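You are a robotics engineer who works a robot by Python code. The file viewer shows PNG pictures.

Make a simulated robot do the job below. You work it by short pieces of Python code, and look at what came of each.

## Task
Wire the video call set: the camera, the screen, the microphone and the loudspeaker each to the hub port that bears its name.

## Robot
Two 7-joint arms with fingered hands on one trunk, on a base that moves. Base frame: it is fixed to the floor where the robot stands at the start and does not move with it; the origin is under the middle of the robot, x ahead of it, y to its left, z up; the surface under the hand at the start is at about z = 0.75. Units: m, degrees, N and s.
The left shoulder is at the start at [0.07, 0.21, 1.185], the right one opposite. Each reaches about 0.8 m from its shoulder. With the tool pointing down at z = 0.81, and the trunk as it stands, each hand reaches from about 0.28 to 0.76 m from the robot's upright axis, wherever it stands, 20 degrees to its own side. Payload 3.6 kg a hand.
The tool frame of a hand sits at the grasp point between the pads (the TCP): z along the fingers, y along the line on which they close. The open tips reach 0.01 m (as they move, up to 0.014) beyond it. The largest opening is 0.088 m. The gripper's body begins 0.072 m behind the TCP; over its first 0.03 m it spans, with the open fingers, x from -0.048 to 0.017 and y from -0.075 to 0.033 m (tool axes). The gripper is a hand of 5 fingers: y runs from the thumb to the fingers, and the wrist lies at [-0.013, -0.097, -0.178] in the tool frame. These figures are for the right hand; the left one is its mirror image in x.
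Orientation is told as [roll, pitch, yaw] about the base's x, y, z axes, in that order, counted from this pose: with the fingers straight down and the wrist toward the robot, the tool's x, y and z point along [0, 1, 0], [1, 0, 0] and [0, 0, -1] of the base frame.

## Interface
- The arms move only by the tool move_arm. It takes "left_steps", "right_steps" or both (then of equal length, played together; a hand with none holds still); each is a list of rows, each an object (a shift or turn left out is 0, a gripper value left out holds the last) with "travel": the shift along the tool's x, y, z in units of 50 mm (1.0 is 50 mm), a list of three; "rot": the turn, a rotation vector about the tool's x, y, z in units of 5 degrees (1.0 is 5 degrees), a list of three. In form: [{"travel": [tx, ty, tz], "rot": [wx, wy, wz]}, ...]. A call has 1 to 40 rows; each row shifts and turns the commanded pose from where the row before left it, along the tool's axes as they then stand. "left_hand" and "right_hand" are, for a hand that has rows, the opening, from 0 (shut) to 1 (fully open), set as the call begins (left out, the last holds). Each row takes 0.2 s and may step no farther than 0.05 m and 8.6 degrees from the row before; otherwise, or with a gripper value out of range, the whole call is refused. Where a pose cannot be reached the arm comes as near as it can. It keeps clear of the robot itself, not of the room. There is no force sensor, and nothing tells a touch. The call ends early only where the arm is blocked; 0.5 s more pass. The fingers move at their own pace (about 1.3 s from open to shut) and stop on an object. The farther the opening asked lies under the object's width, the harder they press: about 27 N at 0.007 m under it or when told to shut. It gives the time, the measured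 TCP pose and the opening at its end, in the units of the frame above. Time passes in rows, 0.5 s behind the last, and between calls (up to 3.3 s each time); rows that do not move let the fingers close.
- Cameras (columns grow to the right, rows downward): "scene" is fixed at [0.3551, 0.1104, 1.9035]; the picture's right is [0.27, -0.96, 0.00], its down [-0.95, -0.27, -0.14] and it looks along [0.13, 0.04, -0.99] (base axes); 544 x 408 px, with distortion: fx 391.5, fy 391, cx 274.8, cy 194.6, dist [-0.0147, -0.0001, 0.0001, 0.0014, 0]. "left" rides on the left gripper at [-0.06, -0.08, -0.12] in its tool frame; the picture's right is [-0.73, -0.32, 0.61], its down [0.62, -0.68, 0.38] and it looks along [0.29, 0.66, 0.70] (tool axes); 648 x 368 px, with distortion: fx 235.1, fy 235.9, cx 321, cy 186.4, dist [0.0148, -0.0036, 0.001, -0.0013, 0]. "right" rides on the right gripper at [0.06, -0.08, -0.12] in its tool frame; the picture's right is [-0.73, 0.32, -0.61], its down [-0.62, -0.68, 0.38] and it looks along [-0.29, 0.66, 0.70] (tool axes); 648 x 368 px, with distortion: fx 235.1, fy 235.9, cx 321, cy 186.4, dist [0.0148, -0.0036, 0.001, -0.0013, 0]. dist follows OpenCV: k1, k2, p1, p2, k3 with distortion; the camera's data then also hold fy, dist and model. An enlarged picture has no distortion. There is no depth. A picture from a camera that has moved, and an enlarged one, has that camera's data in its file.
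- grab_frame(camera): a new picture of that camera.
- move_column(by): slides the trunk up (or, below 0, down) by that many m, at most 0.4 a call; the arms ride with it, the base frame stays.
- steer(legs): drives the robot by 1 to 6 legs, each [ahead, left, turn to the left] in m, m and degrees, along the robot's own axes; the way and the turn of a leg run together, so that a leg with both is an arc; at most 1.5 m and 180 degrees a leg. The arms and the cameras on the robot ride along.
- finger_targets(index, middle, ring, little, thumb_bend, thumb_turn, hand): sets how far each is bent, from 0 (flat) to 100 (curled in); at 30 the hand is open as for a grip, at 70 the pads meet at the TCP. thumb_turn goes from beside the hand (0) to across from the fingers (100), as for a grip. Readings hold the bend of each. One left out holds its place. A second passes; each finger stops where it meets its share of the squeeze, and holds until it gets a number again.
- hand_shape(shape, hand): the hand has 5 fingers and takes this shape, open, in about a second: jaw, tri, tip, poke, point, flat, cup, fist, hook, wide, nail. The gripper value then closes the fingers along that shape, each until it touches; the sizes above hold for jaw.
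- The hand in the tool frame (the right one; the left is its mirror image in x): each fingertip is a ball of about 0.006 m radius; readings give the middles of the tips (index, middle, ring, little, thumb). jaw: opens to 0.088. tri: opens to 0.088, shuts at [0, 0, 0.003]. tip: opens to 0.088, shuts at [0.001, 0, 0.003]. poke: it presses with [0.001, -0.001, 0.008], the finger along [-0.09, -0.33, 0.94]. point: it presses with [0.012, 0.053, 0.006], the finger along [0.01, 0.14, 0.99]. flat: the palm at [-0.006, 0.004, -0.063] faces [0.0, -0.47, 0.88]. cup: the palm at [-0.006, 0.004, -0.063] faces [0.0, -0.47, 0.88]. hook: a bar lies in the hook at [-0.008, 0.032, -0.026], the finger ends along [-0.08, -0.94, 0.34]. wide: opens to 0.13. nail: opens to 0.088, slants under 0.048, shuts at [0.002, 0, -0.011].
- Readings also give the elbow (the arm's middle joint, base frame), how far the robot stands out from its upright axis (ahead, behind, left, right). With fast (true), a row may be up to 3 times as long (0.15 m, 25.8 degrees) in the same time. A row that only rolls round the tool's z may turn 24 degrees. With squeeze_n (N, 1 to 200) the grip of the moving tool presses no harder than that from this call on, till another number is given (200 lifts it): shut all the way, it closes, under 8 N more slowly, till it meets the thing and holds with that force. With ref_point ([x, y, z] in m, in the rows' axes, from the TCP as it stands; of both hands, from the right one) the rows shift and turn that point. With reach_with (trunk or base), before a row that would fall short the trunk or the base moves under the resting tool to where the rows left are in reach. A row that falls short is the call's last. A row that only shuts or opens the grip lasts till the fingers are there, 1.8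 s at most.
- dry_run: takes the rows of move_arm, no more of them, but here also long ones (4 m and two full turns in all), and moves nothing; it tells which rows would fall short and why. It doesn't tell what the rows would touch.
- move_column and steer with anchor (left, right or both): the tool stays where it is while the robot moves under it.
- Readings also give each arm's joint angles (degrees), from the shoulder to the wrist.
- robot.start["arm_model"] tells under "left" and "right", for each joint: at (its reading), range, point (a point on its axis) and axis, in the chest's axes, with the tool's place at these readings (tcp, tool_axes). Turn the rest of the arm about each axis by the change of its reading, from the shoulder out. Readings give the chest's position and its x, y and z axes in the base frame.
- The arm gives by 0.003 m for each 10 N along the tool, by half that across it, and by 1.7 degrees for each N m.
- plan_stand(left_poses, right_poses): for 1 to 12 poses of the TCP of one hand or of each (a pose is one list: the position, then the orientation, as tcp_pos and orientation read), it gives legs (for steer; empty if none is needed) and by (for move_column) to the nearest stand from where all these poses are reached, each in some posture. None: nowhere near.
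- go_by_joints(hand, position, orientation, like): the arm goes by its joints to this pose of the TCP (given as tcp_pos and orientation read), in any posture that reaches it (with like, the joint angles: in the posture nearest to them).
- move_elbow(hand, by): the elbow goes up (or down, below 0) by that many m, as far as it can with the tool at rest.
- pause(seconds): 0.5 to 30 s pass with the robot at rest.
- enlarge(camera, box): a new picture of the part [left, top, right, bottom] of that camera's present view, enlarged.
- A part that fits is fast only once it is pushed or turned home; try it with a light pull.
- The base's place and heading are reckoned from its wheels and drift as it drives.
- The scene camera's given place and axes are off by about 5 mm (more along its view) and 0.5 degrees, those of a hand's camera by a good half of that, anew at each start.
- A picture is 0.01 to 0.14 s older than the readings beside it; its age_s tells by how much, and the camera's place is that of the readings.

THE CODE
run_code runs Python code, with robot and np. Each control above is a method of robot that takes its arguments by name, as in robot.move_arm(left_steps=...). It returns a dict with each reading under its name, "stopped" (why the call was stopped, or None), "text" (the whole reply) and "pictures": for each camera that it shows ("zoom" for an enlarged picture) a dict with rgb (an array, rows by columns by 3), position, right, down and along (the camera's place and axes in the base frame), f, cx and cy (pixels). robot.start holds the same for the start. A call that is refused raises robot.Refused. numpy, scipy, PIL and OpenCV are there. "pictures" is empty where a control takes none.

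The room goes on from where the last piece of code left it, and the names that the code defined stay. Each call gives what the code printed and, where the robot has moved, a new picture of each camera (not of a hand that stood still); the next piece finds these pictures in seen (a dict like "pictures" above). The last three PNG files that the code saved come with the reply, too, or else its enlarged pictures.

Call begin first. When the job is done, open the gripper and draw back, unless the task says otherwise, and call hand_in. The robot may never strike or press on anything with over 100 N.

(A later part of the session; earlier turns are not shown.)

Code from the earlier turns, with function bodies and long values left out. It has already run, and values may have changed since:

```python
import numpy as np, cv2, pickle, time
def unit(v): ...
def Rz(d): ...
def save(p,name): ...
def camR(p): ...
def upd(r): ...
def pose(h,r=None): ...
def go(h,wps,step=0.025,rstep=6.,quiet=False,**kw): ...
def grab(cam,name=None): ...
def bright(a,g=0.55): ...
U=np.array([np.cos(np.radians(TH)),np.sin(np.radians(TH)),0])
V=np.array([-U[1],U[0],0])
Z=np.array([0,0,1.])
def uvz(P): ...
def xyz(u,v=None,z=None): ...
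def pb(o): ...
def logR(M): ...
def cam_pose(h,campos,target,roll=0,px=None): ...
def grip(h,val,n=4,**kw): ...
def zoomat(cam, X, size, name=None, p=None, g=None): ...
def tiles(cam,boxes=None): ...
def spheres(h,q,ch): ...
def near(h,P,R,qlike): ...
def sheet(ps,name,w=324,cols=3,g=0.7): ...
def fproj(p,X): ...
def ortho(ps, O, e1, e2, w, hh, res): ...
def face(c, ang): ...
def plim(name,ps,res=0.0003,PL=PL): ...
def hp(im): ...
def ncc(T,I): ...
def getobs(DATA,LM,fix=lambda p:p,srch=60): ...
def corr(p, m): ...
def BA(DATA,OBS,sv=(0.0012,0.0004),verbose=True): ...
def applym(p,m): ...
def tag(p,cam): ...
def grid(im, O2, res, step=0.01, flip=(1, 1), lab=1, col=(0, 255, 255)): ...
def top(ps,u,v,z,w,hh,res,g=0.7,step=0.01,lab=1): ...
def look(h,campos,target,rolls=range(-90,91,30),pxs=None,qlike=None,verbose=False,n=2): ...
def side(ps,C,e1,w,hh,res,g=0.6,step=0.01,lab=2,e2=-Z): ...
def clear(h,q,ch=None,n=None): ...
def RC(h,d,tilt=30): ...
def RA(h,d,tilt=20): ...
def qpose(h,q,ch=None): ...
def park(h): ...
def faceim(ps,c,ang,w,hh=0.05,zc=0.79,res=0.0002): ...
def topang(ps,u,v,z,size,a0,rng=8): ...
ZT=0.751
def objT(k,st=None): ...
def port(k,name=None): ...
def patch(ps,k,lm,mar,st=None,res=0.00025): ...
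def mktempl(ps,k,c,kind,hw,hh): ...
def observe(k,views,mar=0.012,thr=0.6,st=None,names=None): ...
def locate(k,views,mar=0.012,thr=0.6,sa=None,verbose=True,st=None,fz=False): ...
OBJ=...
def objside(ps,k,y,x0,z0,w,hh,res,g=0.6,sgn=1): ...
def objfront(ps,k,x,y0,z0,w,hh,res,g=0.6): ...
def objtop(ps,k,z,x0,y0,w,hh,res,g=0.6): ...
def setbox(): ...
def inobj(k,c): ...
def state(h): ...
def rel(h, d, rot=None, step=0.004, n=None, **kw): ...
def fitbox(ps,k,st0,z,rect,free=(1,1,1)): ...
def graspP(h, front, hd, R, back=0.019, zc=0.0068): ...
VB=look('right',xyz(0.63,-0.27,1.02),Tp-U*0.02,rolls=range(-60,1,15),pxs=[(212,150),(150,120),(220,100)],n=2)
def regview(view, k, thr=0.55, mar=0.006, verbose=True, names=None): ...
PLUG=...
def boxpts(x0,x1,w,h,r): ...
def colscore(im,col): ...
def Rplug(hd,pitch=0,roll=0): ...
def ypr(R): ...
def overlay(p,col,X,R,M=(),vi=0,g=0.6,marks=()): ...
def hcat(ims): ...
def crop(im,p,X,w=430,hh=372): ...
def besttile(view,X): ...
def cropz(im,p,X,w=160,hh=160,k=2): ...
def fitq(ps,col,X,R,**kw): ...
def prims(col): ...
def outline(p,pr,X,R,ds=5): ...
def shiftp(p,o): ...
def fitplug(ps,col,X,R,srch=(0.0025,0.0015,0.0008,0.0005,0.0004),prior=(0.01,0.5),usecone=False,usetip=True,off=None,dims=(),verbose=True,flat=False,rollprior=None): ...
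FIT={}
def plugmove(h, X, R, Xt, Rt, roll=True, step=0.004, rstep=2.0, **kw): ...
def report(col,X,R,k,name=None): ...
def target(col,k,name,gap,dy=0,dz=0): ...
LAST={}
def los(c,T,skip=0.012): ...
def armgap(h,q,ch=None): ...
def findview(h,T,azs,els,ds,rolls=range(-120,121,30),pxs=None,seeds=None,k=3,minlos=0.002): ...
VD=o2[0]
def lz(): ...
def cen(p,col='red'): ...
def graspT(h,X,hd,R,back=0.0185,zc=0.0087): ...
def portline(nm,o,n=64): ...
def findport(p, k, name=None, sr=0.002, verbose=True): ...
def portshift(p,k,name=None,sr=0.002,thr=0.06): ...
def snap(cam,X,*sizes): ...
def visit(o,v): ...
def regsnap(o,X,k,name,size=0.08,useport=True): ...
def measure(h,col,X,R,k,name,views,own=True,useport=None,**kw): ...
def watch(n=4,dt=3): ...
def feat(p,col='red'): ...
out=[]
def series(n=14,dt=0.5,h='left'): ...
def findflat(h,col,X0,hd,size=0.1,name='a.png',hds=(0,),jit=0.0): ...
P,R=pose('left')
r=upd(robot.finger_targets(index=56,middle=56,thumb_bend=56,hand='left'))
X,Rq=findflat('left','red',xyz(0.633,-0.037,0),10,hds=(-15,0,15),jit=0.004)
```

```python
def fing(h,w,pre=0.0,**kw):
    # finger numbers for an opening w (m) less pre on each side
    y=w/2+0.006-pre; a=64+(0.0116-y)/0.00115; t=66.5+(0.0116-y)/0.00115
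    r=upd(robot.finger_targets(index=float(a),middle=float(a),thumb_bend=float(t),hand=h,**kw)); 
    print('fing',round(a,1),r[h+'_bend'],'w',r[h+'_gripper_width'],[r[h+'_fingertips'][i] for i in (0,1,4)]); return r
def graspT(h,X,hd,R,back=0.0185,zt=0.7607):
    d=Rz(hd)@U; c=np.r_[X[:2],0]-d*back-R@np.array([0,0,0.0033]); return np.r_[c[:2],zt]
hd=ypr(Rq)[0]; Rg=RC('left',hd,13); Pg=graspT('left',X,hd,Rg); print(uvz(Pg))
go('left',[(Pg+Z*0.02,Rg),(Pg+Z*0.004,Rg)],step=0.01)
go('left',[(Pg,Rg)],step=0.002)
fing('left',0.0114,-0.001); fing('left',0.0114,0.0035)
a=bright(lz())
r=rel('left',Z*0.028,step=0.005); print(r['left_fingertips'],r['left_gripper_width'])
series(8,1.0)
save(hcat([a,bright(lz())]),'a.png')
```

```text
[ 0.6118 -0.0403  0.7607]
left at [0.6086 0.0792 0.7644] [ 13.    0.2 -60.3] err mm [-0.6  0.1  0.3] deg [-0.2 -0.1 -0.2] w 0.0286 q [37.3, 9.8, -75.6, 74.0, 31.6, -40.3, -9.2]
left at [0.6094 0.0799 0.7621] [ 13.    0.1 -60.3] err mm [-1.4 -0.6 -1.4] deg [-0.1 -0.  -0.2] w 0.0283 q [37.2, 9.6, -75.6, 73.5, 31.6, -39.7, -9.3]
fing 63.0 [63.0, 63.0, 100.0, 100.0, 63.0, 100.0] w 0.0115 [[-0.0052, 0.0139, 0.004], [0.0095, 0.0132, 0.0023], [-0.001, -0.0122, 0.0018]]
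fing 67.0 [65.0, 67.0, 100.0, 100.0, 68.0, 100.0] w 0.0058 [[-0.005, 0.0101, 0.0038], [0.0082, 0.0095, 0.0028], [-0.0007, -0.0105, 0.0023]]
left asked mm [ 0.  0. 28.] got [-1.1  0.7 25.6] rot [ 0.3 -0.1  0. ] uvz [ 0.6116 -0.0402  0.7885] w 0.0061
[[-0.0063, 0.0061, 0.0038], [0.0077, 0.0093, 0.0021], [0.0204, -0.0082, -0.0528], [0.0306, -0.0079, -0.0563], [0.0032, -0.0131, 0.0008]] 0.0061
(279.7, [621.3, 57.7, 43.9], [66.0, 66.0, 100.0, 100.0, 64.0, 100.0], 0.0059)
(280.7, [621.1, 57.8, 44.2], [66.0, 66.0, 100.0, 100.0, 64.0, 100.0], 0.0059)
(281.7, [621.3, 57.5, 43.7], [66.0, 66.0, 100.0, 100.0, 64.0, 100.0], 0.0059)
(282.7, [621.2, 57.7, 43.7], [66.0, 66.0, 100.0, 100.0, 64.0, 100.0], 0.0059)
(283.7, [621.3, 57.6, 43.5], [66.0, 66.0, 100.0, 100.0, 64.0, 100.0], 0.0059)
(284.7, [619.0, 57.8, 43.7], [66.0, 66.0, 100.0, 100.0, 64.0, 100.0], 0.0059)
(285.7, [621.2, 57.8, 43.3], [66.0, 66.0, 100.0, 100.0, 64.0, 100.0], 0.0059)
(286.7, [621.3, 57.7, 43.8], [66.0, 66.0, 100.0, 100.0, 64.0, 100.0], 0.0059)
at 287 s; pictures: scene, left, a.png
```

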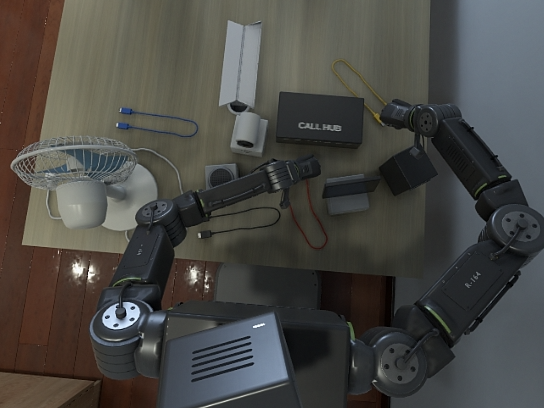

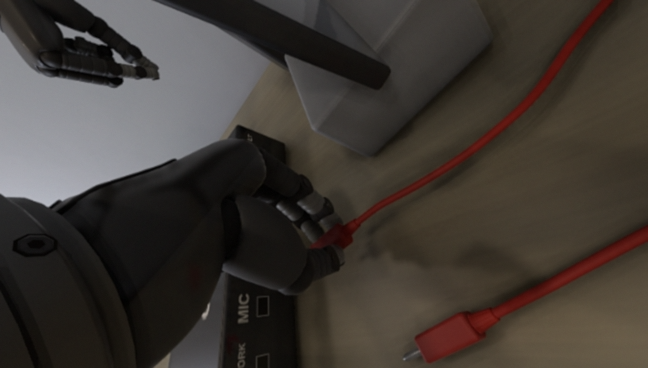

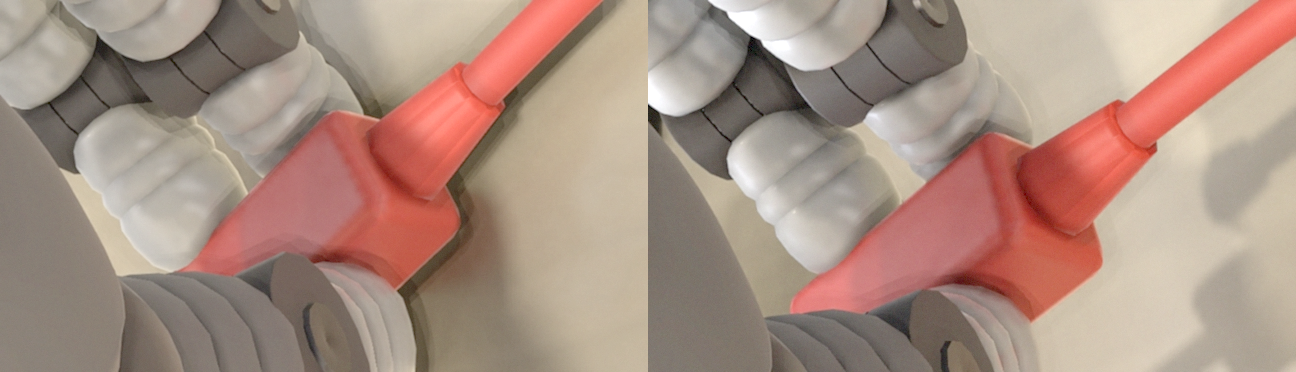

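```python
r=upd(robot.finger_targets(index=65.5,middle=68,thumb_bend=69,hand='left')); print(r['left_bend'],r['left_gripper_width'],r['left_fingertips'])
series(3,1.0)
P,R=pose('left'); Xg=X+(P-Pg)
vl=snap('left',Xg-U*0.015,0.09)
X1,R1,M,pp=fitplug([dict(vl[1],usetip=False)],'red',Xg,Rq,srch=(0.004,0.003,0.002,0.001,0.0006,0.0004),usecone=True,prior=(0.001,0.3))
save(overlay(pp[0],'red',X1,R1,M),'a.png')
```

```text
[63.0, 64.0, 100.0, 100.0, 70.0, 100.0] 0.0078 [[-0.0058, 0.0112, 0.0052], [0.0103, 0.0111, 0.0047], [0.0204, -0.0082, -0.0528], [0.0306, -0.0079, -0.0563], [-0.0001, -0.0097, 0.0037]]
(289.3, [624.7, 36.8, 24.5], [67.0, 68.0, 100.0, 100.0, 70.0, 100.0], 0.007)
(290.3, [625.7, 36.7, 24.6], [67.0, 68.0, 100.0, 100.0, 70.0, 100.0], 0.007)
(291.3, [625.6, 36.5, 24.3], [67.0, 68.0, 100.0, 100.0, 70.0, 100.0], 0.007)
fit red n [66] med 0.04 score 51 front [ 0.6289 -0.0315  0.7843] ypr [15.6  2.2 -8. ] off [0.]
at 291 s; pictures: scene, a.png
```

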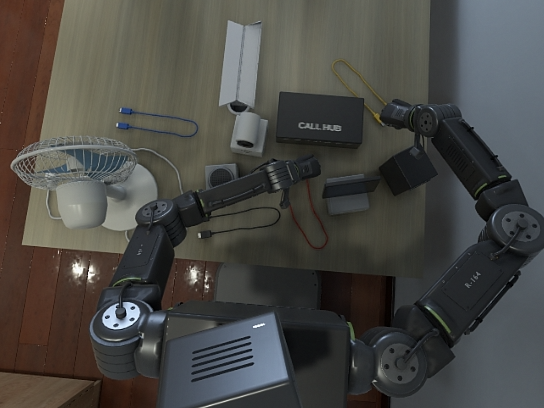

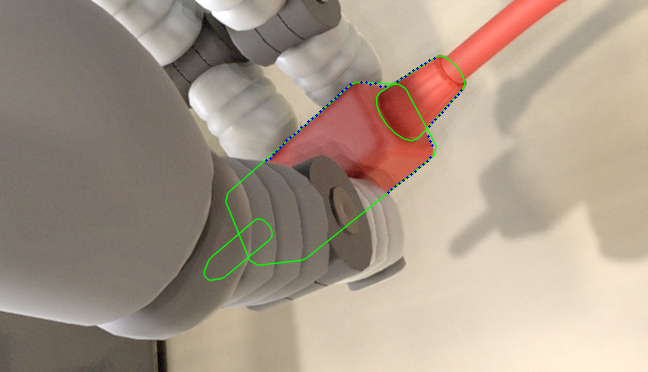

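```python
X,Rq=X1,R1
Xt,Rt=target('red','hub','SPK',0.008,dz=0.001)
X,Rq=plugmove('left',X,Rq,X+xyz(0.035,-0.01,0.01),Rplug(8),roll=False,step=0.006)
X,Rq=plugmove('left',X,Rq,Xt,Rt,roll=False,step=0.006); state('left')
X,Rq=measure('left','red',X,Rq,'hub','SPK',[VB,VD],usecone=True,own=0.002)
```

```text
left asked [34.2 -7.6 10.7] got [33.8 -7.4  9.7] rot [-0.3  2.2 -7.6] got [-0.7  2.2 -7.8] w 0.007
left asked [ 12.5 -83.   -7.7] got [ 14.3 -83.1  -8. ] rot [-0.  -0.1 -7.9] got [ 0.3 -0.1 -8.1] w 0.0087
left uvz [ 0.6597 -0.1307  0.7901] ori [ 10.9   0.3 -76.2] w 0.0087 q [ 52. -13. -81.  36.  74. -36. -52.] clear (0.01, 'screen') arm (0.053, 'screen') chest z 1.26
reg right before 2.4 t1:0.02 t2:0.02 t3:0.01 t4:0.02
port hub SPK right off mm [ 0.6  -0.37] score 0.23
reg right before 2.1 HEA:0.01 t3:0.03 t4:0.03
port hub SPK right off mm [ 0.51 -0.02] score 0.19
reg left before 1.5 t4:0.00
fit red n [55, 20, 69] med 0.07 score 82 front [ 0.6784 -0.1266  0.7842] ypr [ 5.3  5.8 -3. ] off [0. 0. 1.] 
TIP (in,left,up) mm [-6.39  1.61  1.11] FRONT [-19.76   0.35  -0.26] ypr [ 5.4  5.8 -3. ]
at 303 s; pictures: scene, right, left, a.png
```

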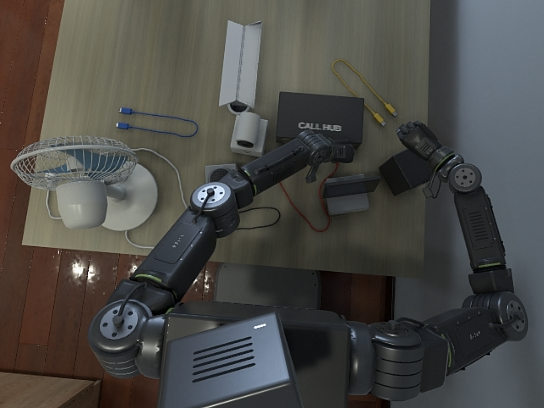

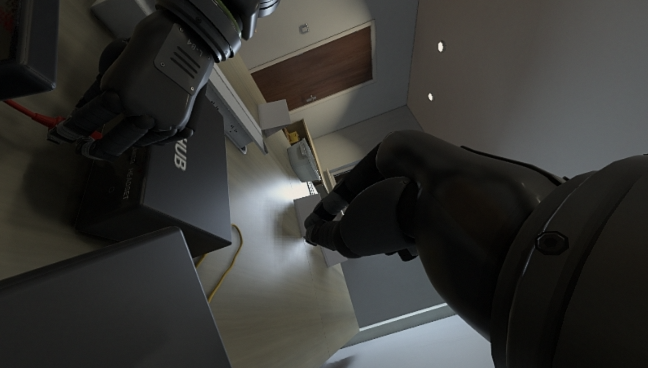

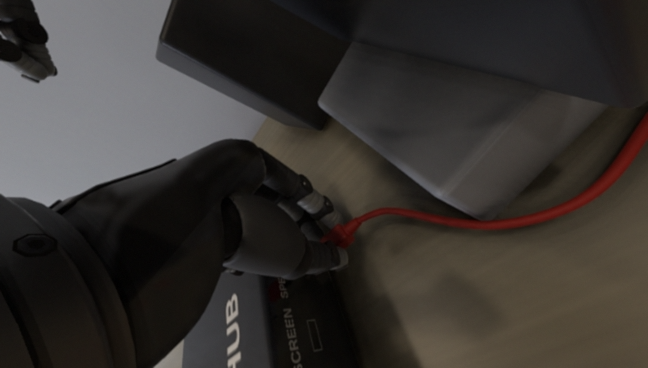

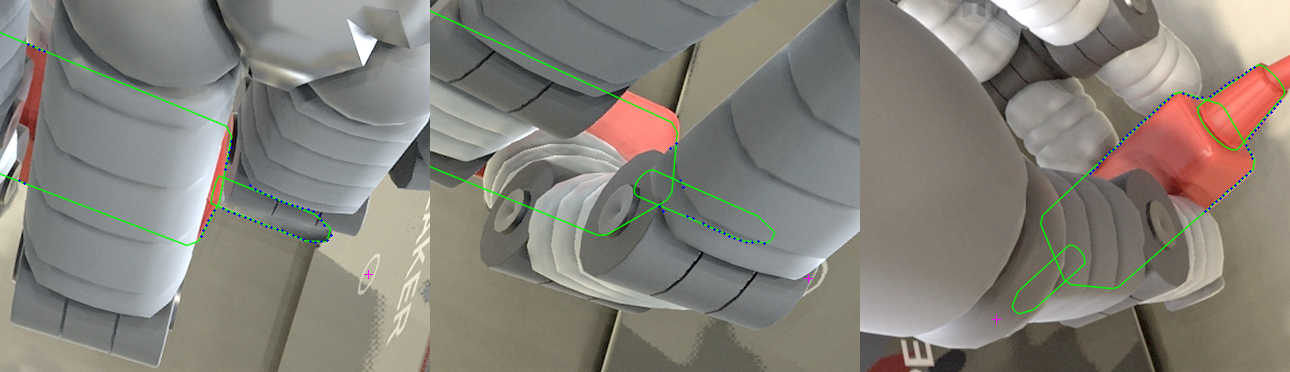

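```python
def ownview(h,X,R,k,name,size=0.09):
    g=grab(h); z=zoomat(h,X-R[:,0]*0.015,size,p=g); zp=zoomat(h,port(k,name),0.06,p=g)
    c,s=findport(zp,k,name,0.004); O,Ro=objT(k); C=port(k,name); 
    # turn the camera so that the port falls where it is seen
    CR=camR(z); a=CR@unit(C-z['position']); b=CR@unit(C+Ro[:,1]*c[0]+Z*c[1]-z['position'])
    return applym(z,np.r_[np.cross(a,b),0,0,0]),zp
visit('right',VB)
zr=regsnap('right',X+Rq[:,0]*0.003,'hub','SPK'); zl,zp=ownview('left',X,Rq,'hub','SCR')
X,Rq,M,pp=fitplug([zr,dict(zl,usetip=False)],'red',X,Rq,srch=(0.002,0.001,0.0006,0.0004),usecone=True,off=[0.0001,0.0003]); report('red',X,Rq,'hub','SPK')
save(hcat([overlay(p,'red',X,Rq,M,i,marks=[port('hub','SPK')]) for i,p in enumerate(pp)]),'a.png')
```

```text
reg right before 1.7 HEA:0.01 t1:0.01 t2:0.02 t3:0.00 t4:0.01
port hub SPK right off mm [ 0.6  -0.28] score 0.30
port hub SCR left off mm [1.07 2.24] score 0.50
fit red n [52, 64] med 0.08 score 65 front [ 0.6782 -0.1261  0.7853] ypr [ 6.6  8.3 -3.9] off [0. 0.] 
TIP (in,left,up) mm [-6.77  2.4   2.78] FRONT [-20.04   0.84   0.84] ypr [ 6.7  8.3 -3.9]
at 312 s; pictures: scene, right, a.png
```

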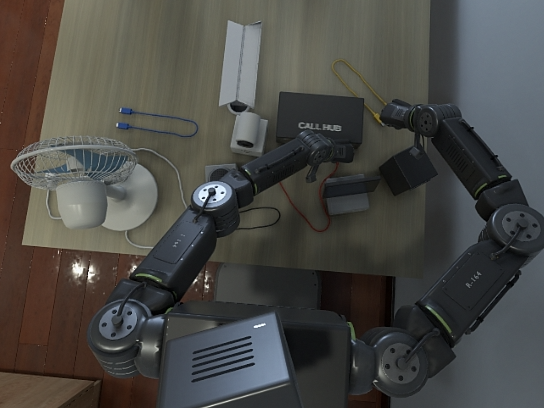

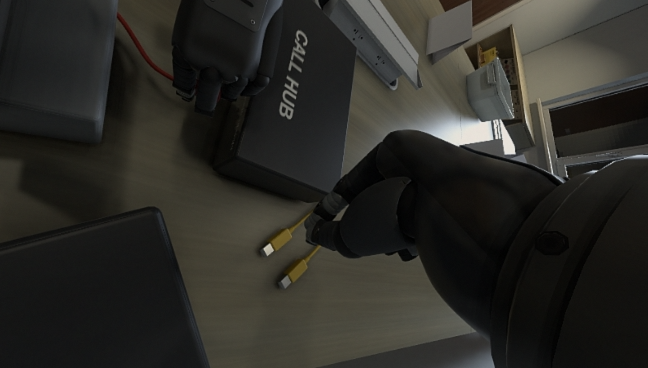

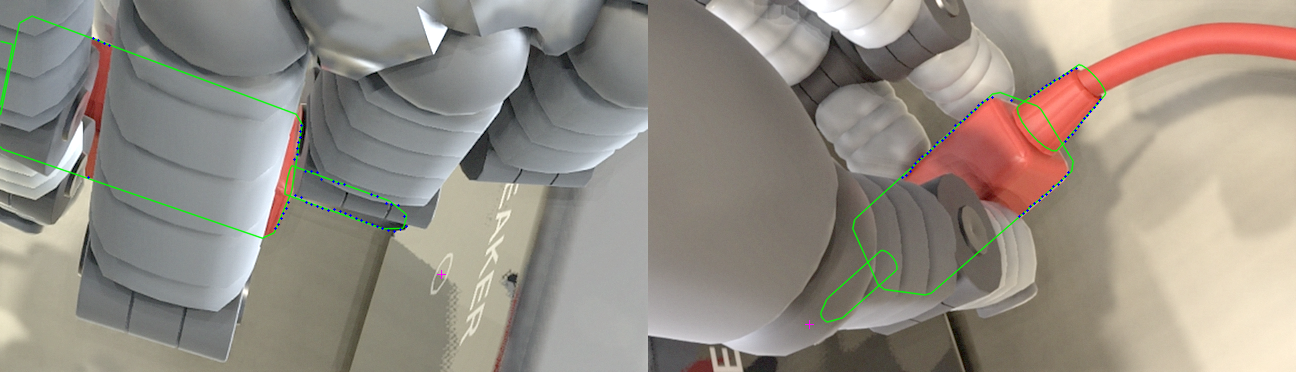

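```python
def tipmove(h,col,X,R,k,name,gap,dy=0,dz=0,ypr_=(0,0,0),**kw):
    O,Ro=objT(k); Rt=Rplug(OBJ[k][2]+ypr_[0],ypr_[1],ypr_[2]); tip=port(k,name)+Ro@np.array([-gap,dy,dz])
    return plugmove(h,X,R,tip-Rt[:,0]*PLUG[col]['L'],Rt,**kw)
a=ypr(Rq)
X,Rq=tipmove('left','red',X,Rq,'hub','SPK',0.002,ypr_=(0,a[1],a[2]),step=0.002)
def meas2(X,Rq):
    zr=regsnap('right',X+Rq[:,0]*0.003,'hub','SPK'); zl,zp=ownview('left',X,Rq,'hub','SCR')
    X,Rq,M,pp=fitplug([dict(zr,usetip=False),dict(zl,usetip=False)],'red',X,Rq,srch=(0.002,0.001,0.0006,0.0004),usecone=True,off=[0.0001,0.0003]); report('red',X,Rq,'hub','SPK')
    save(hcat([overlay(p,'red',X,Rq,M,i,marks=[port('hub','SPK')]) for i,p in enumerate(pp)]),'a.png'); save(bright(zoomat('right',port('hub','SPK'),0.05)),'b.png'); return X,Rq
X,Rq=meas2(X,Rq); state('left')
```

```text
left asked [ 4.2  1.5 -2.8] got [ 4.5  0.9 -3.8] rot [-0.   0.  -6.7] got [-0.1 -0.2 -6.5] w 0.0088
reg right before 1.8 HEA:0.02 t1:0.00 t2:0.02 t3:0.01 t4:0.02
port hub SPK right off mm [ 0.62 -0.1 ] score 0.19
port hub SCR left off mm [1.05 1.92] score 0.50
fit red n [16, 69] med 0.06 score 53 front [ 0.6822 -0.1269  0.7815] ypr [-0.6  5.   0.6] off [0. 0.] 
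TIP (in,left,up) mm [-2.52 -0.07 -1.85] FRONT [-15.97   0.05  -3.02] ypr [-0.5  5.   0.6]
left uvz [ 0.6626 -0.1307  0.7874] ori [ 11.2   0.1 -82.7] w 0.0088 q [ 52. -16. -78.  27.  84. -39. -71.] clear (0.008, 'hub') arm (0.065, 'screen') chest z 1.26
at 319 s; pictures: scene, left, a.png, b.png
```

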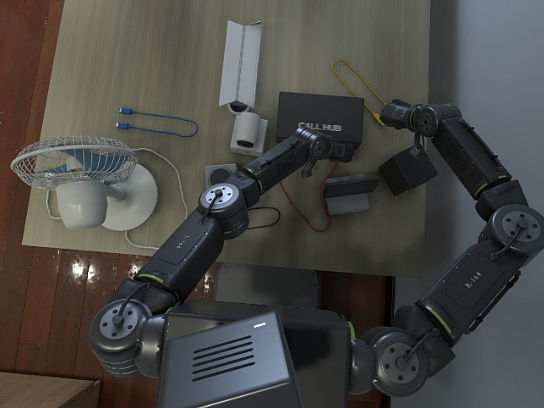

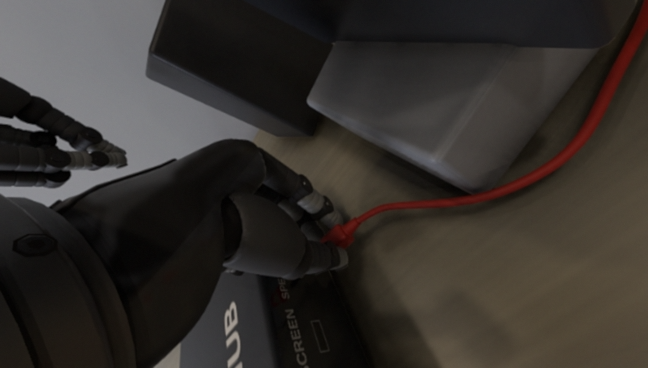

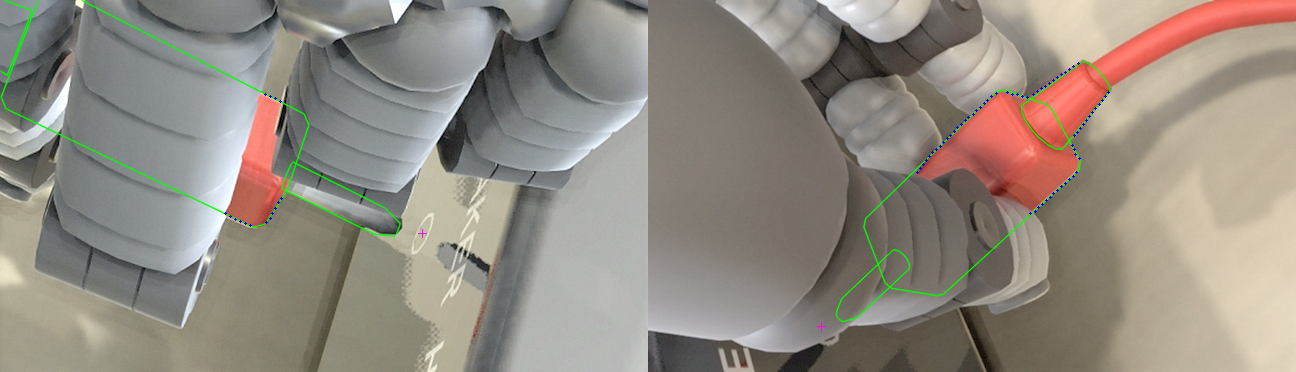

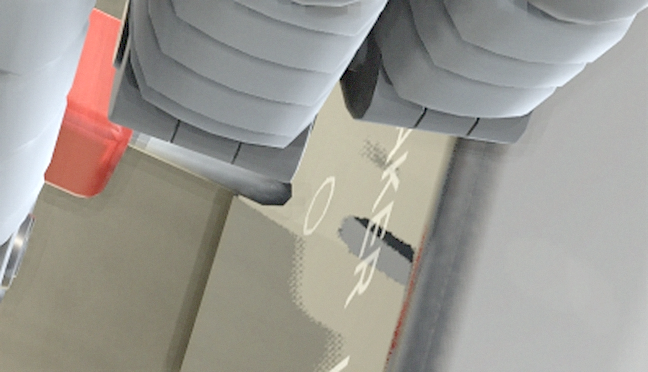

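```python
a=ypr(Rq)
X,Rq=tipmove('left','red',X,Rq,'hub','SPK',0.006,dz=0.0005,ypr_=(0,a[1],a[2]),step=0.002)
P0,R0h=pose('left'); r=upd(robot.move_column(by=-0.045,anchor='both')); X=X+pose('left')[0]-P0; state('left'); state('right')
X,Rq=tipmove('left','red',X,Rq,'hub','SPK',0.0015,ypr_=(0,a[1],a[2]),step=0.002)
X,Rq=meas2(X,Rq)
```

```text
left asked [-3.4 -0.2  2.3] got [-5.   1.   3.1] rot [-0.   0.   0.5] got [0.2 0.1 0.6] w 0.0088
left uvz [ 0.659  -0.1288  0.7906] ori [ 11.1   0.3 -82.1] w 0.0088 q [ 58.  -7. -87.  48.  81. -40. -50.] clear (0.015, 'hub') arm (0.063, 'screen') chest z 1.216
right uvz [ 0.7309 -0.2517  0.9029] ori [-11.7   9.6  75.2] w 0.0 q [  87.   53. -109.   79.  106.  -42.  -52.] clear (0.061, 'speaker') arm (0.068, 'wall') chest z 1.216
left asked [ 4.7 -2.2 -1.4] got [ 5.  -2.2 -3. ] rot [-0.2 -0.1 -0.1] got [-0.5 -0.1 -0.1] w 0.0088
reg right before 1.4 t1:0.02 t2:0.03 t3:0.01 t4:0.02
port hub SPK right off mm [ 0.68 -0.29] score 0.07
port hub SCR left off mm [0.26 2.11] score 0.50
fit red n [15, 67] med 0.06 score 47 front [ 0.6842 -0.1288  0.7833] ypr [-0.4  6.1 -0.5] off [0. 0.] 
TIP (in,left,up) mm [-0.58 -1.91  0.25] FRONT [-14.01  -1.83  -1.19] ypr [-0.3  6.1 -0.5]
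at 327 s; pictures: scene, a.png, b.png
```

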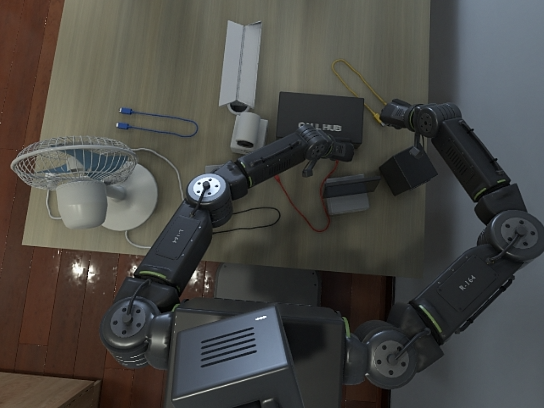

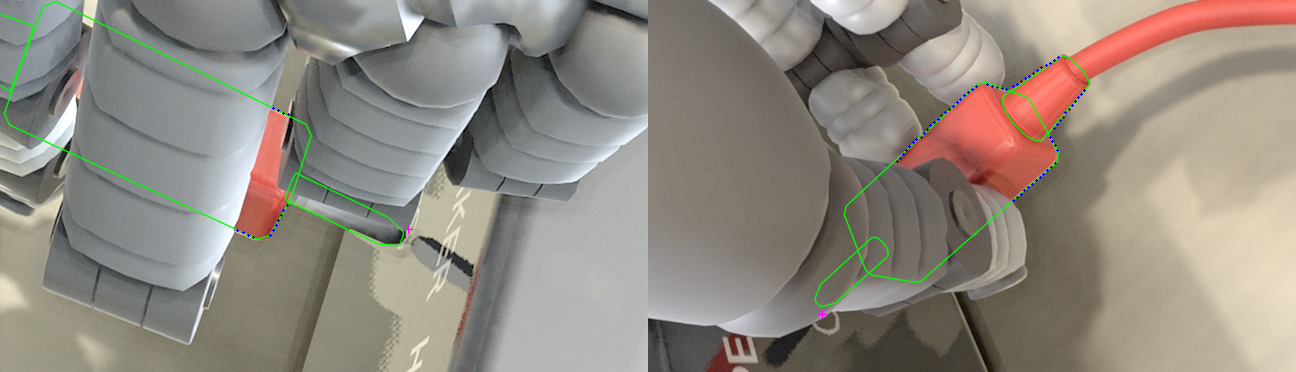

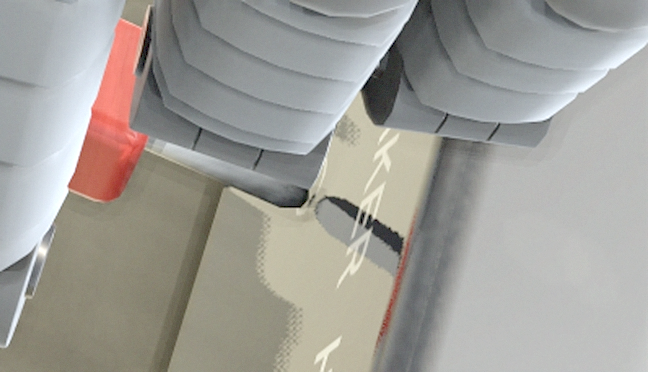

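```python
def nudge(h,k,steps,**kw):
    # steps: list of (in,left,up) mm in the device's axes, each one row
    O,Ro=objT(k); P,R=pose(h)
    rows=[{'travel':[float(x) for x in R.T@Ro@np.array(s[:3],float)/50],'rot':[float(x) for x in R.T@Ro@np.array(s[3:] or (0,0,0),float)/5]} for s in steps]
    r=upd(robot.move_arm(**{h+'_steps':rows},**kw)); P2,R2=pose(h)
    print('nudge',np.sum([s[:3] for s in steps],0),'got',(Ro.T@(P2-P)*1000).round(1),'rot',np.degrees(Ro.T@logR(R2@R.T)).round(1),[r[h+'_fingertips'][i] for i in (0,1,4)])
    return Ro@np.sum([s[:3] for s in steps],0)/1000
X=X+nudge('left','hub',[(-1,0,0),(0,1.9,-0.2),(0,0,0),(1,0,0)])
a1=bright(zoomat('right',port('hub','SPK'),0.05))
X=X+nudge('left','hub',[(1,0,0)]*4)
X,Rq=meas2(X,Rq)
save(hcat([a1,bright(zoomat('right',port('hub','SPK'),0.05))]),'b.png')
```

```text
nudge [ 0.   1.9 -0.2] got [-1.3  2.   1.4] rot [0. 0. 0.] [[-0.0063, 0.0113, 0.0052], [0.0089, 0.0081, 0.0029], [0.0024, -0.0121, 0.0041]]
nudge [4 0 0] got [ 4.6 -0.9  0.5] rot [-0.1  0.  -0. ] [[-0.0063, 0.0113, 0.0052], [0.0089, 0.0081, 0.0029], [0.0024, -0.0121, 0.0041]]
reg right before 1.4 t1:0.02 t2:0.03 t3:0.01 t4:0.02
port hub SPK right off mm [-0.04 -1.02] score 0.04
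   (not used)
port hub SCR left off mm [-0.36  1.53] score 0.50
fit red n [12, 69] med 0.06 score 48 front [ 0.6871 -0.1267  0.7831] ypr [0.1 5.4 0.2] off [0. 0.] 
TIP (in,left,up) mm [ 2.31  0.38 -0.17] FRONT [-11.13   0.33  -1.45] ypr [0.2 5.4 0.2]
at 333 s; pictures: scene, left, a.png, b.png
```

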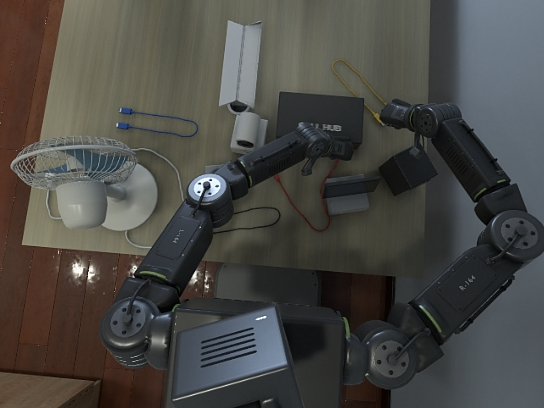

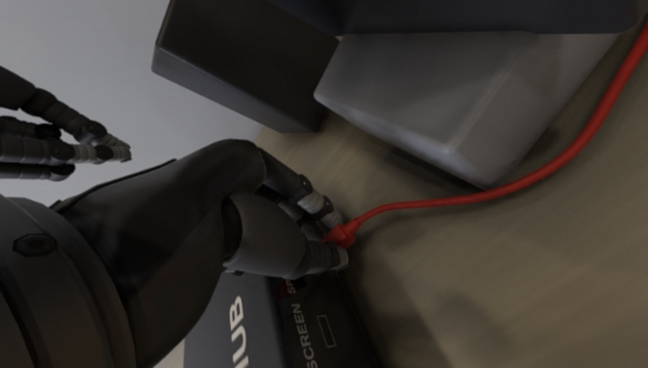

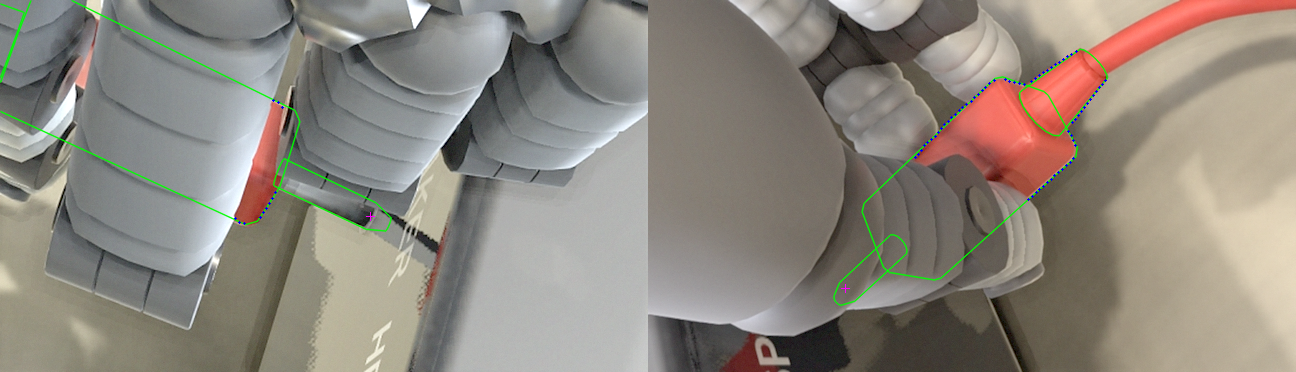

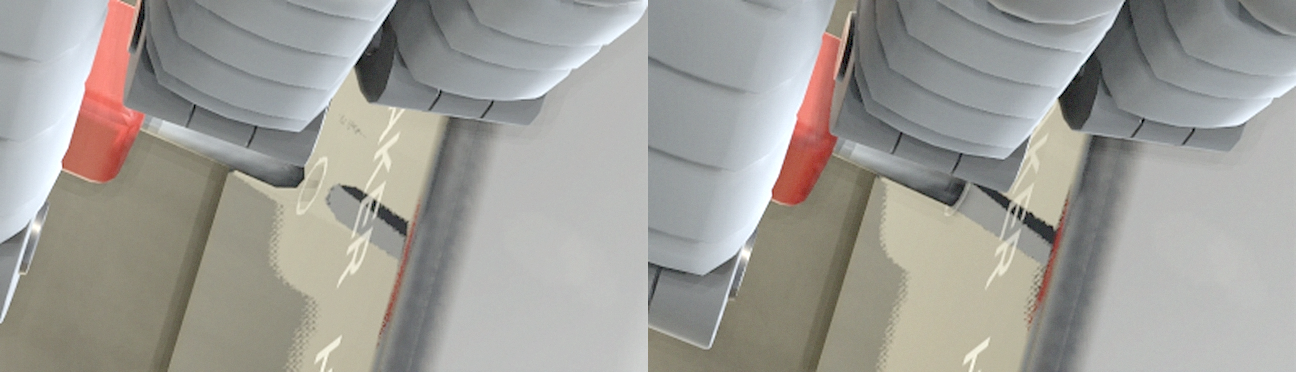

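```python
X=X+nudge('left','hub',[(1,0,0.35)]*7)
X,Rq=meas2(X,Rq)
```

```text
nudge [7.   0.   2.45] got [5.9 1.2 1.2] rot [ 0.1 -0.   0. ] [[-0.007, 0.0107, 0.005], [0.0089, 0.0081, 0.0029], [-0.0002, -0.0109, 0.0035]]
reg right before 1.4 t1:0.07 t2:0.16 t3:0.02 t4:0.04
port hub SPK right off mm [ 0.28 -1.22] score 0.03
   (not used)
port hub SCR left off mm [0.5  3.27] score 0.50
fit red n [2, 71] med 0.03 score 55 front [ 0.69   -0.127   0.7834] ypr [ 0.8  3.8 18.1] off [0. 0.] 
TIP (in,left,up) mm [ 5.28  0.17 -0.2 ] FRONT [-8.19 -0.04 -1.09] ypr [ 0.9  3.8 18.1]
at 335 s; pictures: scene, left, a.png, b.png
```

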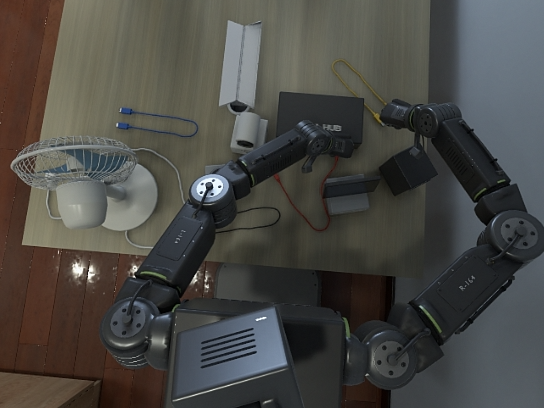

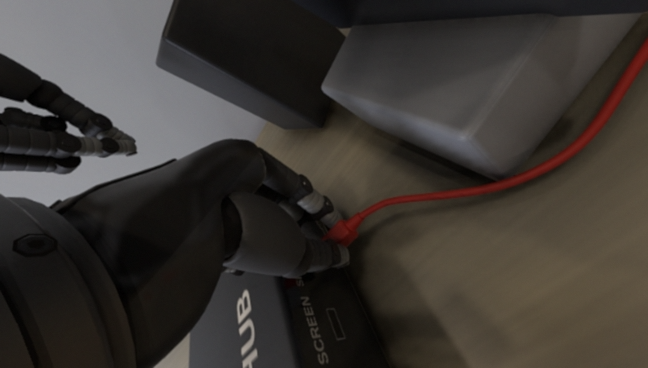

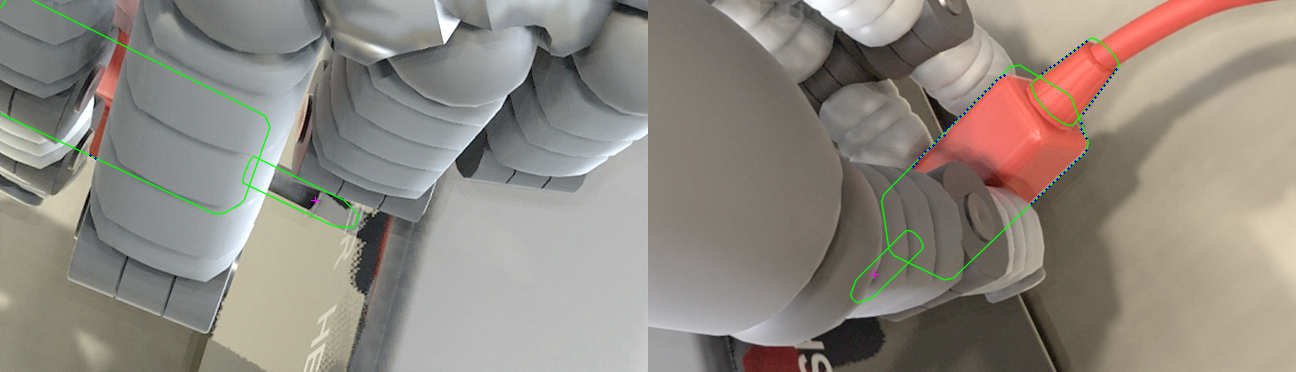

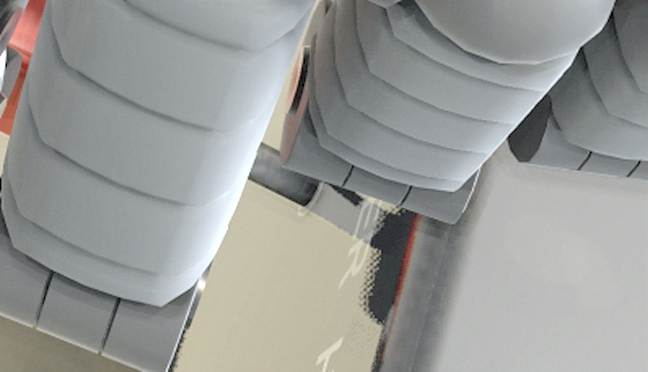

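```python
r=upd(robot.finger_targets(index=71,middle=71,thumb_bend=73,hand='left')); print(r['left_bend'],r['left_gripper_width'],r['left_fingertips'])
r=upd(robot.pause(seconds=1)); print(r['left_bend'],r['left_gripper_width'],r['left_fingertips'])
def own(X,Rq,col='red',k='hub',name='SPK',ref='SCR',h='left'):
    zl,zp=ownview(h,X,Rq,k,ref)
    X,Rq,M,pp=fitplug([dict(zl,usetip=False)],col,X,Rq,srch=(0.003,0.002,0.001,0.0006,0.0004),usecone=True,prior=(0.001,0.3)); report(col,X,Rq,k,name)
    return X,Rq,overlay(pp[0],col,X,Rq,M,marks=[port(k,name)])
X,Rq,a=own(X,Rq)
X=X+nudge('left','hub',[(1,0,0)]*4)*0.5
X,Rq,b=own(X,Rq)
save(hcat([a,b]),'a.png'); save(bright(zoomat('right',port('hub','SPK'),0.08)),'b.png')
```

```text
[58.0, 61.0, 100.0, 100.0, 67.0, 100.0] 0.0046 [[-0.004, 0.0155, 0.0062], [0.0083, 0.0132, 0.0064], [0.0204, -0.0082, -0.0528], [0.0306, -0.0079, -0.0563], [-0.0002, -0.0024, -0.0016]]
[58.0, 62.0, 100.0, 100.0, 67.0, 100.0] 0.0047 [[-0.004, 0.0155, 0.0062], [0.0106, 0.0131, 0.006], [0.0204, -0.0082, -0.0528], [0.0306, -0.0079, -0.0563], [-0.0002, -0.0024, -0.0016]]
port hub SCR left off mm [1.29 3.65] score 0.50
fit: too few edges 3
TIP (in,left,up) mm [ 5.28  0.17 -0.2 ] FRONT [-8.19 -0.04 -1.09] ypr [ 0.9  3.8 18.1]
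nudge [4 0 0] got [ 0.6 -0.3 -0.9] rot [-0.1  0.2 -0.3] [[-0.0039, 0.0158, 0.0068], [0.0106, 0.0131, 0.006], [-0.0017, -0.0037, -0.0005]]
port hub SCR left off mm [1.05 1.31] score 0.50
fit: too few edges 0
TIP (in,left,up) mm [ 7.28  0.17 -0.2 ] FRONT [-6.19 -0.04 -1.09] ypr [ 0.9  3.8 18.1]
at 338 s; pictures: scene, left, a.png, b.png
```

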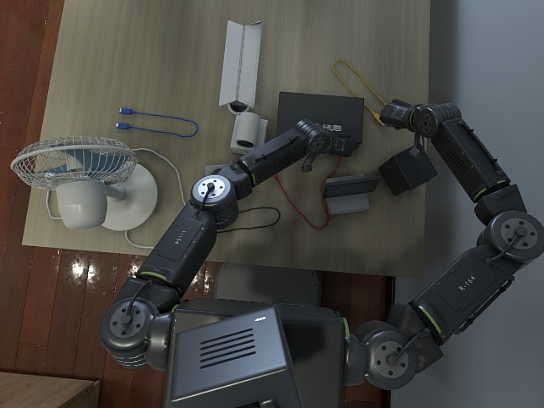

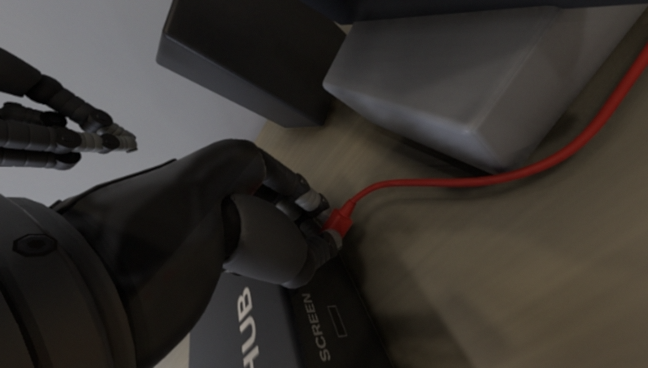

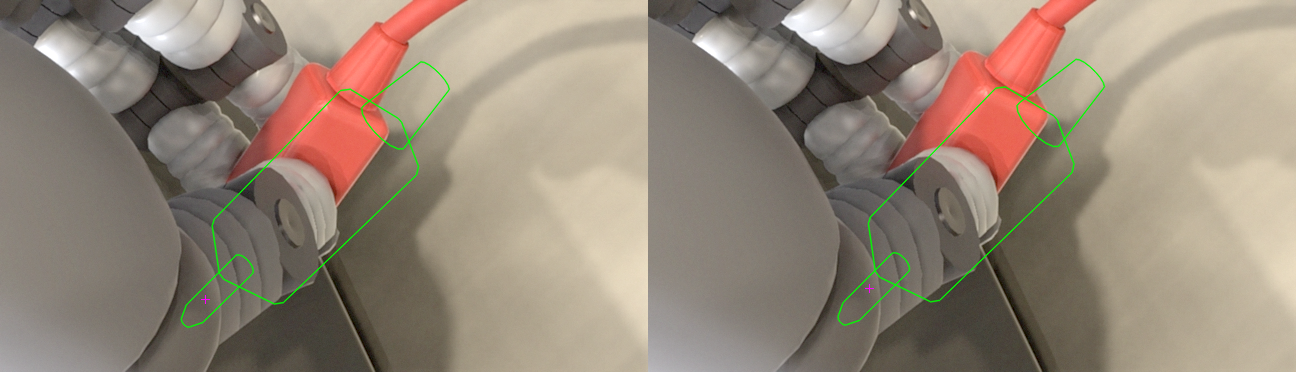

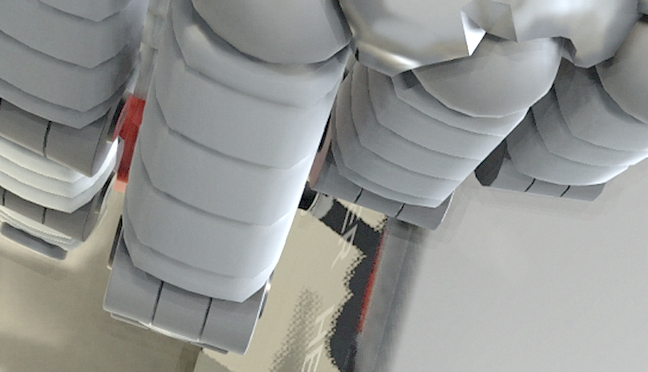

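```python
nudge('left','hub',[(-2,0,0)]*2)
r=upd(robot.finger_targets(index=56,middle=56,thumb_bend=57,hand='left')); print(r['left_bend'],r['left_fingertips'])
a=bright(zoomat('left',port('hub','SPK')-U*0.025,0.09))
nudge('left','hub',[(-4,0,4)]*5)
b=bright(zoomat('left',port('hub','SPK')-U*0.025,0.12)); save(hcat([a,b]),'a.png'); save(bright(zoomat('right',port('hub','SPK')-U*0.02,0.1)),'b.png')
```

```text
nudge [-4  0  0] got [-1.1  0.2  0.1] rot [ 0.1 -0.   0.2] [[-0.0039, 0.0158, 0.0068], [0.0106, 0.0131, 0.006], [-0.0008, -0.0026, -0.0009]]
[56.0, 56.0, 100.0, 100.0, 56.0, 100.0] [[-0.0054, 0.0205, 0.0036], [0.0102, 0.0208, 0.0031], [0.0204, -0.0082, -0.0528], [0.0306, -0.0079, -0.0563], [0.005, -0.0208, 0.0019]]
nudge [-20   0  20] got [-19.9   0.5  20.4] rot [-0.  -0.1  0. ] [[-0.0054, 0.0205, 0.0036], [0.0102, 0.0208, 0.0031], [0.005, -0.0208, 0.0019]]
at 342 s; pictures: scene, left, a.png, b.png
```

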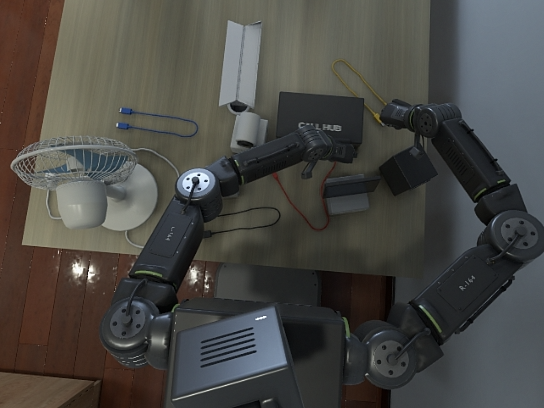

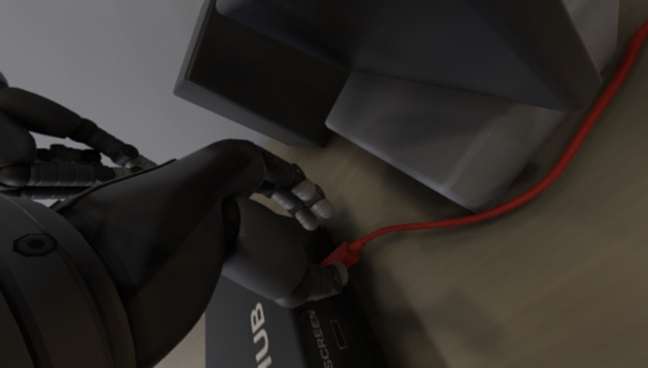

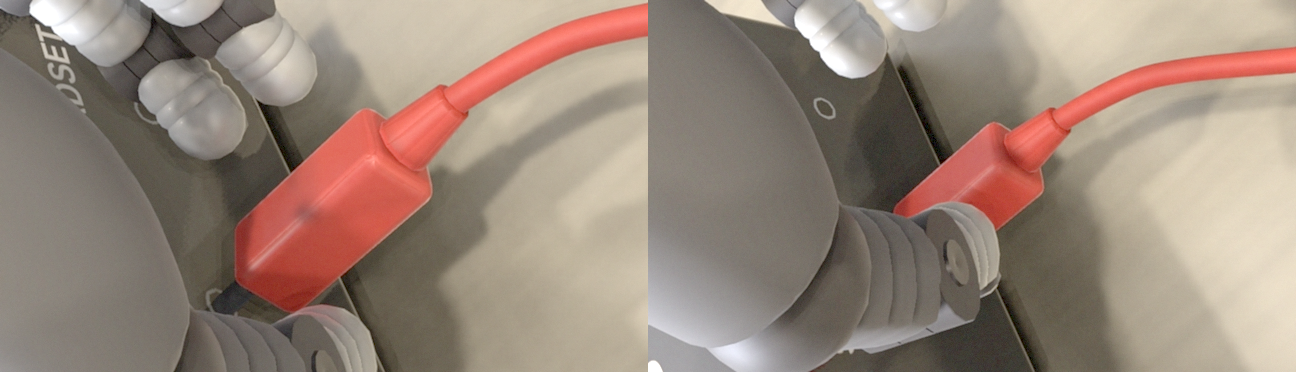

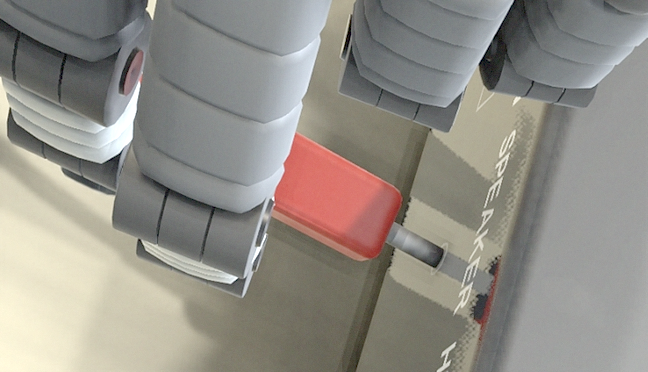

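```python
def both(X,Rq,col='red',k='hub',name='SPK',ref='SCR',tip=False,srch=(0.003,0.002,0.001,0.0006,0.0004)):
    zr=regsnap('right',X-Rq[:,0]*0.005,k,name,useport=False); zl,zp=ownview('left',X,Rq,k,ref)
    X,Rq,M,pp=fitplug([dict(zr,usetip=tip),dict(zl,usetip=False)],col,X,Rq,srch=srch,usecone=True,off=[0.0002,0.0005]); report(col,X,Rq,k,name)
    save(hcat([overlay(p,col,X,Rq,M,i,marks=[port(k,name)]) for i,p in enumerate(pp)]),'a.png'); return X,Rq
X=port('hub','SPK')-U*0.008; Rq=Rplug(0,3,10)
X,Rq=both(X,Rq); state('left')
```

```text
reg right before 1.5 HEA:0.02 t1:0.01 t2:0.03 t3:0.01 t4:0.03
port hub SCR left off mm [-0.27  2.92] score 0.50
fit red n [61, 84] med 0.04 score 95 front [ 0.6893 -0.126   0.7839] ypr [-2.2  3.2 20.4] off [0.  0.2] 
TIP (in,left,up) mm [4.62 0.45 0.19] FRONT [-8.85  0.94 -0.58] ypr [-2.1  3.2 20.4]
left uvz [ 0.6551 -0.1279  0.8103] ori [ 11.1  -0.1 -82.2] w 0.0285 q [ 60.  -5. -86.  54.  78. -41. -45.] clear (0.026, 'screen') arm (0.073, 'screen') chest z 1.217
at 342 s; pictures: a.png
```

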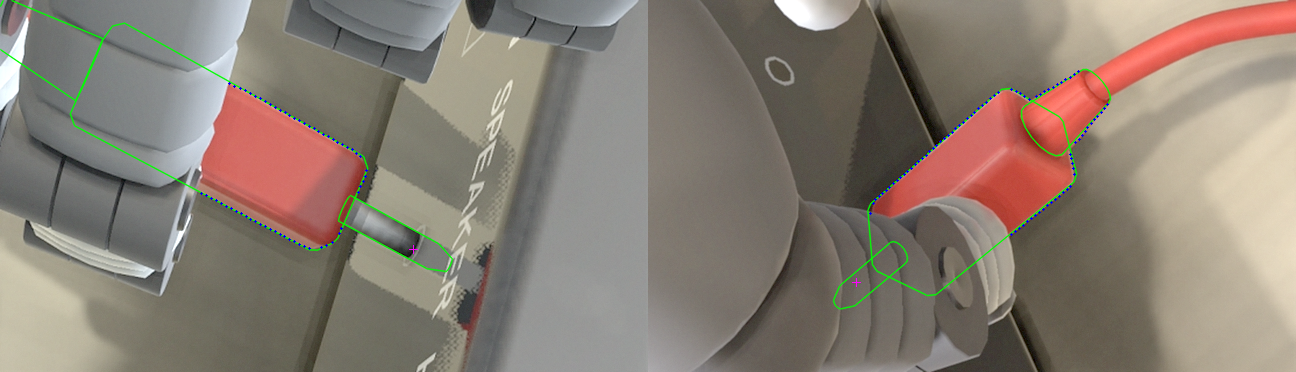

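```python
Rg=RC('left',-1,18); Pg=X-Rq[:,0]*0.0215-Rg@np.array([0,0,0.0033])-Z*0.0006
go('left',[(Pg+Z*0.012-U*0.004,Rg),(Pg,Rg)],step=0.005)
r=upd(robot.finger_targets(index=62,middle=62,thumb_bend=63,hand='left')); print(r['left_bend'],r['left_gripper_width'],r['left_fingertips'])
a=bright(zoomat('left',port('hub','SPK')-U*0.025,0.09))
r=upd(robot.finger_targets(index=72,middle=72,thumb_bend=73,hand='left')); print(r['left_bend'],r['left_gripper_width'],r['left_fingertips'])
r=upd(robot.pause(seconds=1)); print(r['left_bend'],r['left_gripper_width'],r['left_fingertips'])
X,Rq=both(X,Rq); save(a,'b.png')
```

```text
left at [0.6782 0.0058 0.7865] [ 18.1   0.2 -80.1] err mm [ 0.3  0.9 -1.3] deg [-0.2  0.1  0.3] w 0.0285 q [58.6, -4.8, -91.5, 53.9, 70.0, -32.9, -38.7]
[61.0, 62.0, 100.0, 100.0, 63.0, 100.0] 0.0152 [[-0.0056, 0.0142, 0.0034], [0.0087, 0.0156, 0.0042], [0.0204, -0.0082, -0.0528], [0.0306, -0.0079, -0.0563], [0.004, -0.0138, 0.0018]]
[65.0, 65.0, 100.0, 100.0, 70.0, 100.0] 0.0047 [[-0.0046, 0.009, 0.004], [0.0106, 0.0102, 0.0035], [0.0204, -0.0082, -0.0528], [0.0306, -0.0079, -0.0563], [0.0015, -0.0078, 0.0041]]
[64.0, 64.0, 100.0, 100.0, 70.0, 100.0] 0.0051 [[-0.0061, 0.0114, 0.0037], [0.0102, 0.0108, 0.0054], [0.0204, -0.0082, -0.0528], [0.0306, -0.0079, -0.0563], [0.0009, -0.0075, 0.0033]]
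reg right before 1.5 HEA:0.01 t1:0.01 t2:0.03 t3:0.01 t4:0.02
port hub SCR left off mm [0.69 2.64] score 0.50
fit red n [24, 47] med 0.06 score 47 front [ 0.689  -0.1266  0.7832] ypr [0.4 3.8 5.7] off [0.  0.2] 
TIP (in,left,up) mm [ 4.25  0.51 -0.44] FRONT [-9.22  0.39 -1.33] ypr [0.5 3.8 5.7]
at 347 s; pictures: scene, left, a.png, b.png
```

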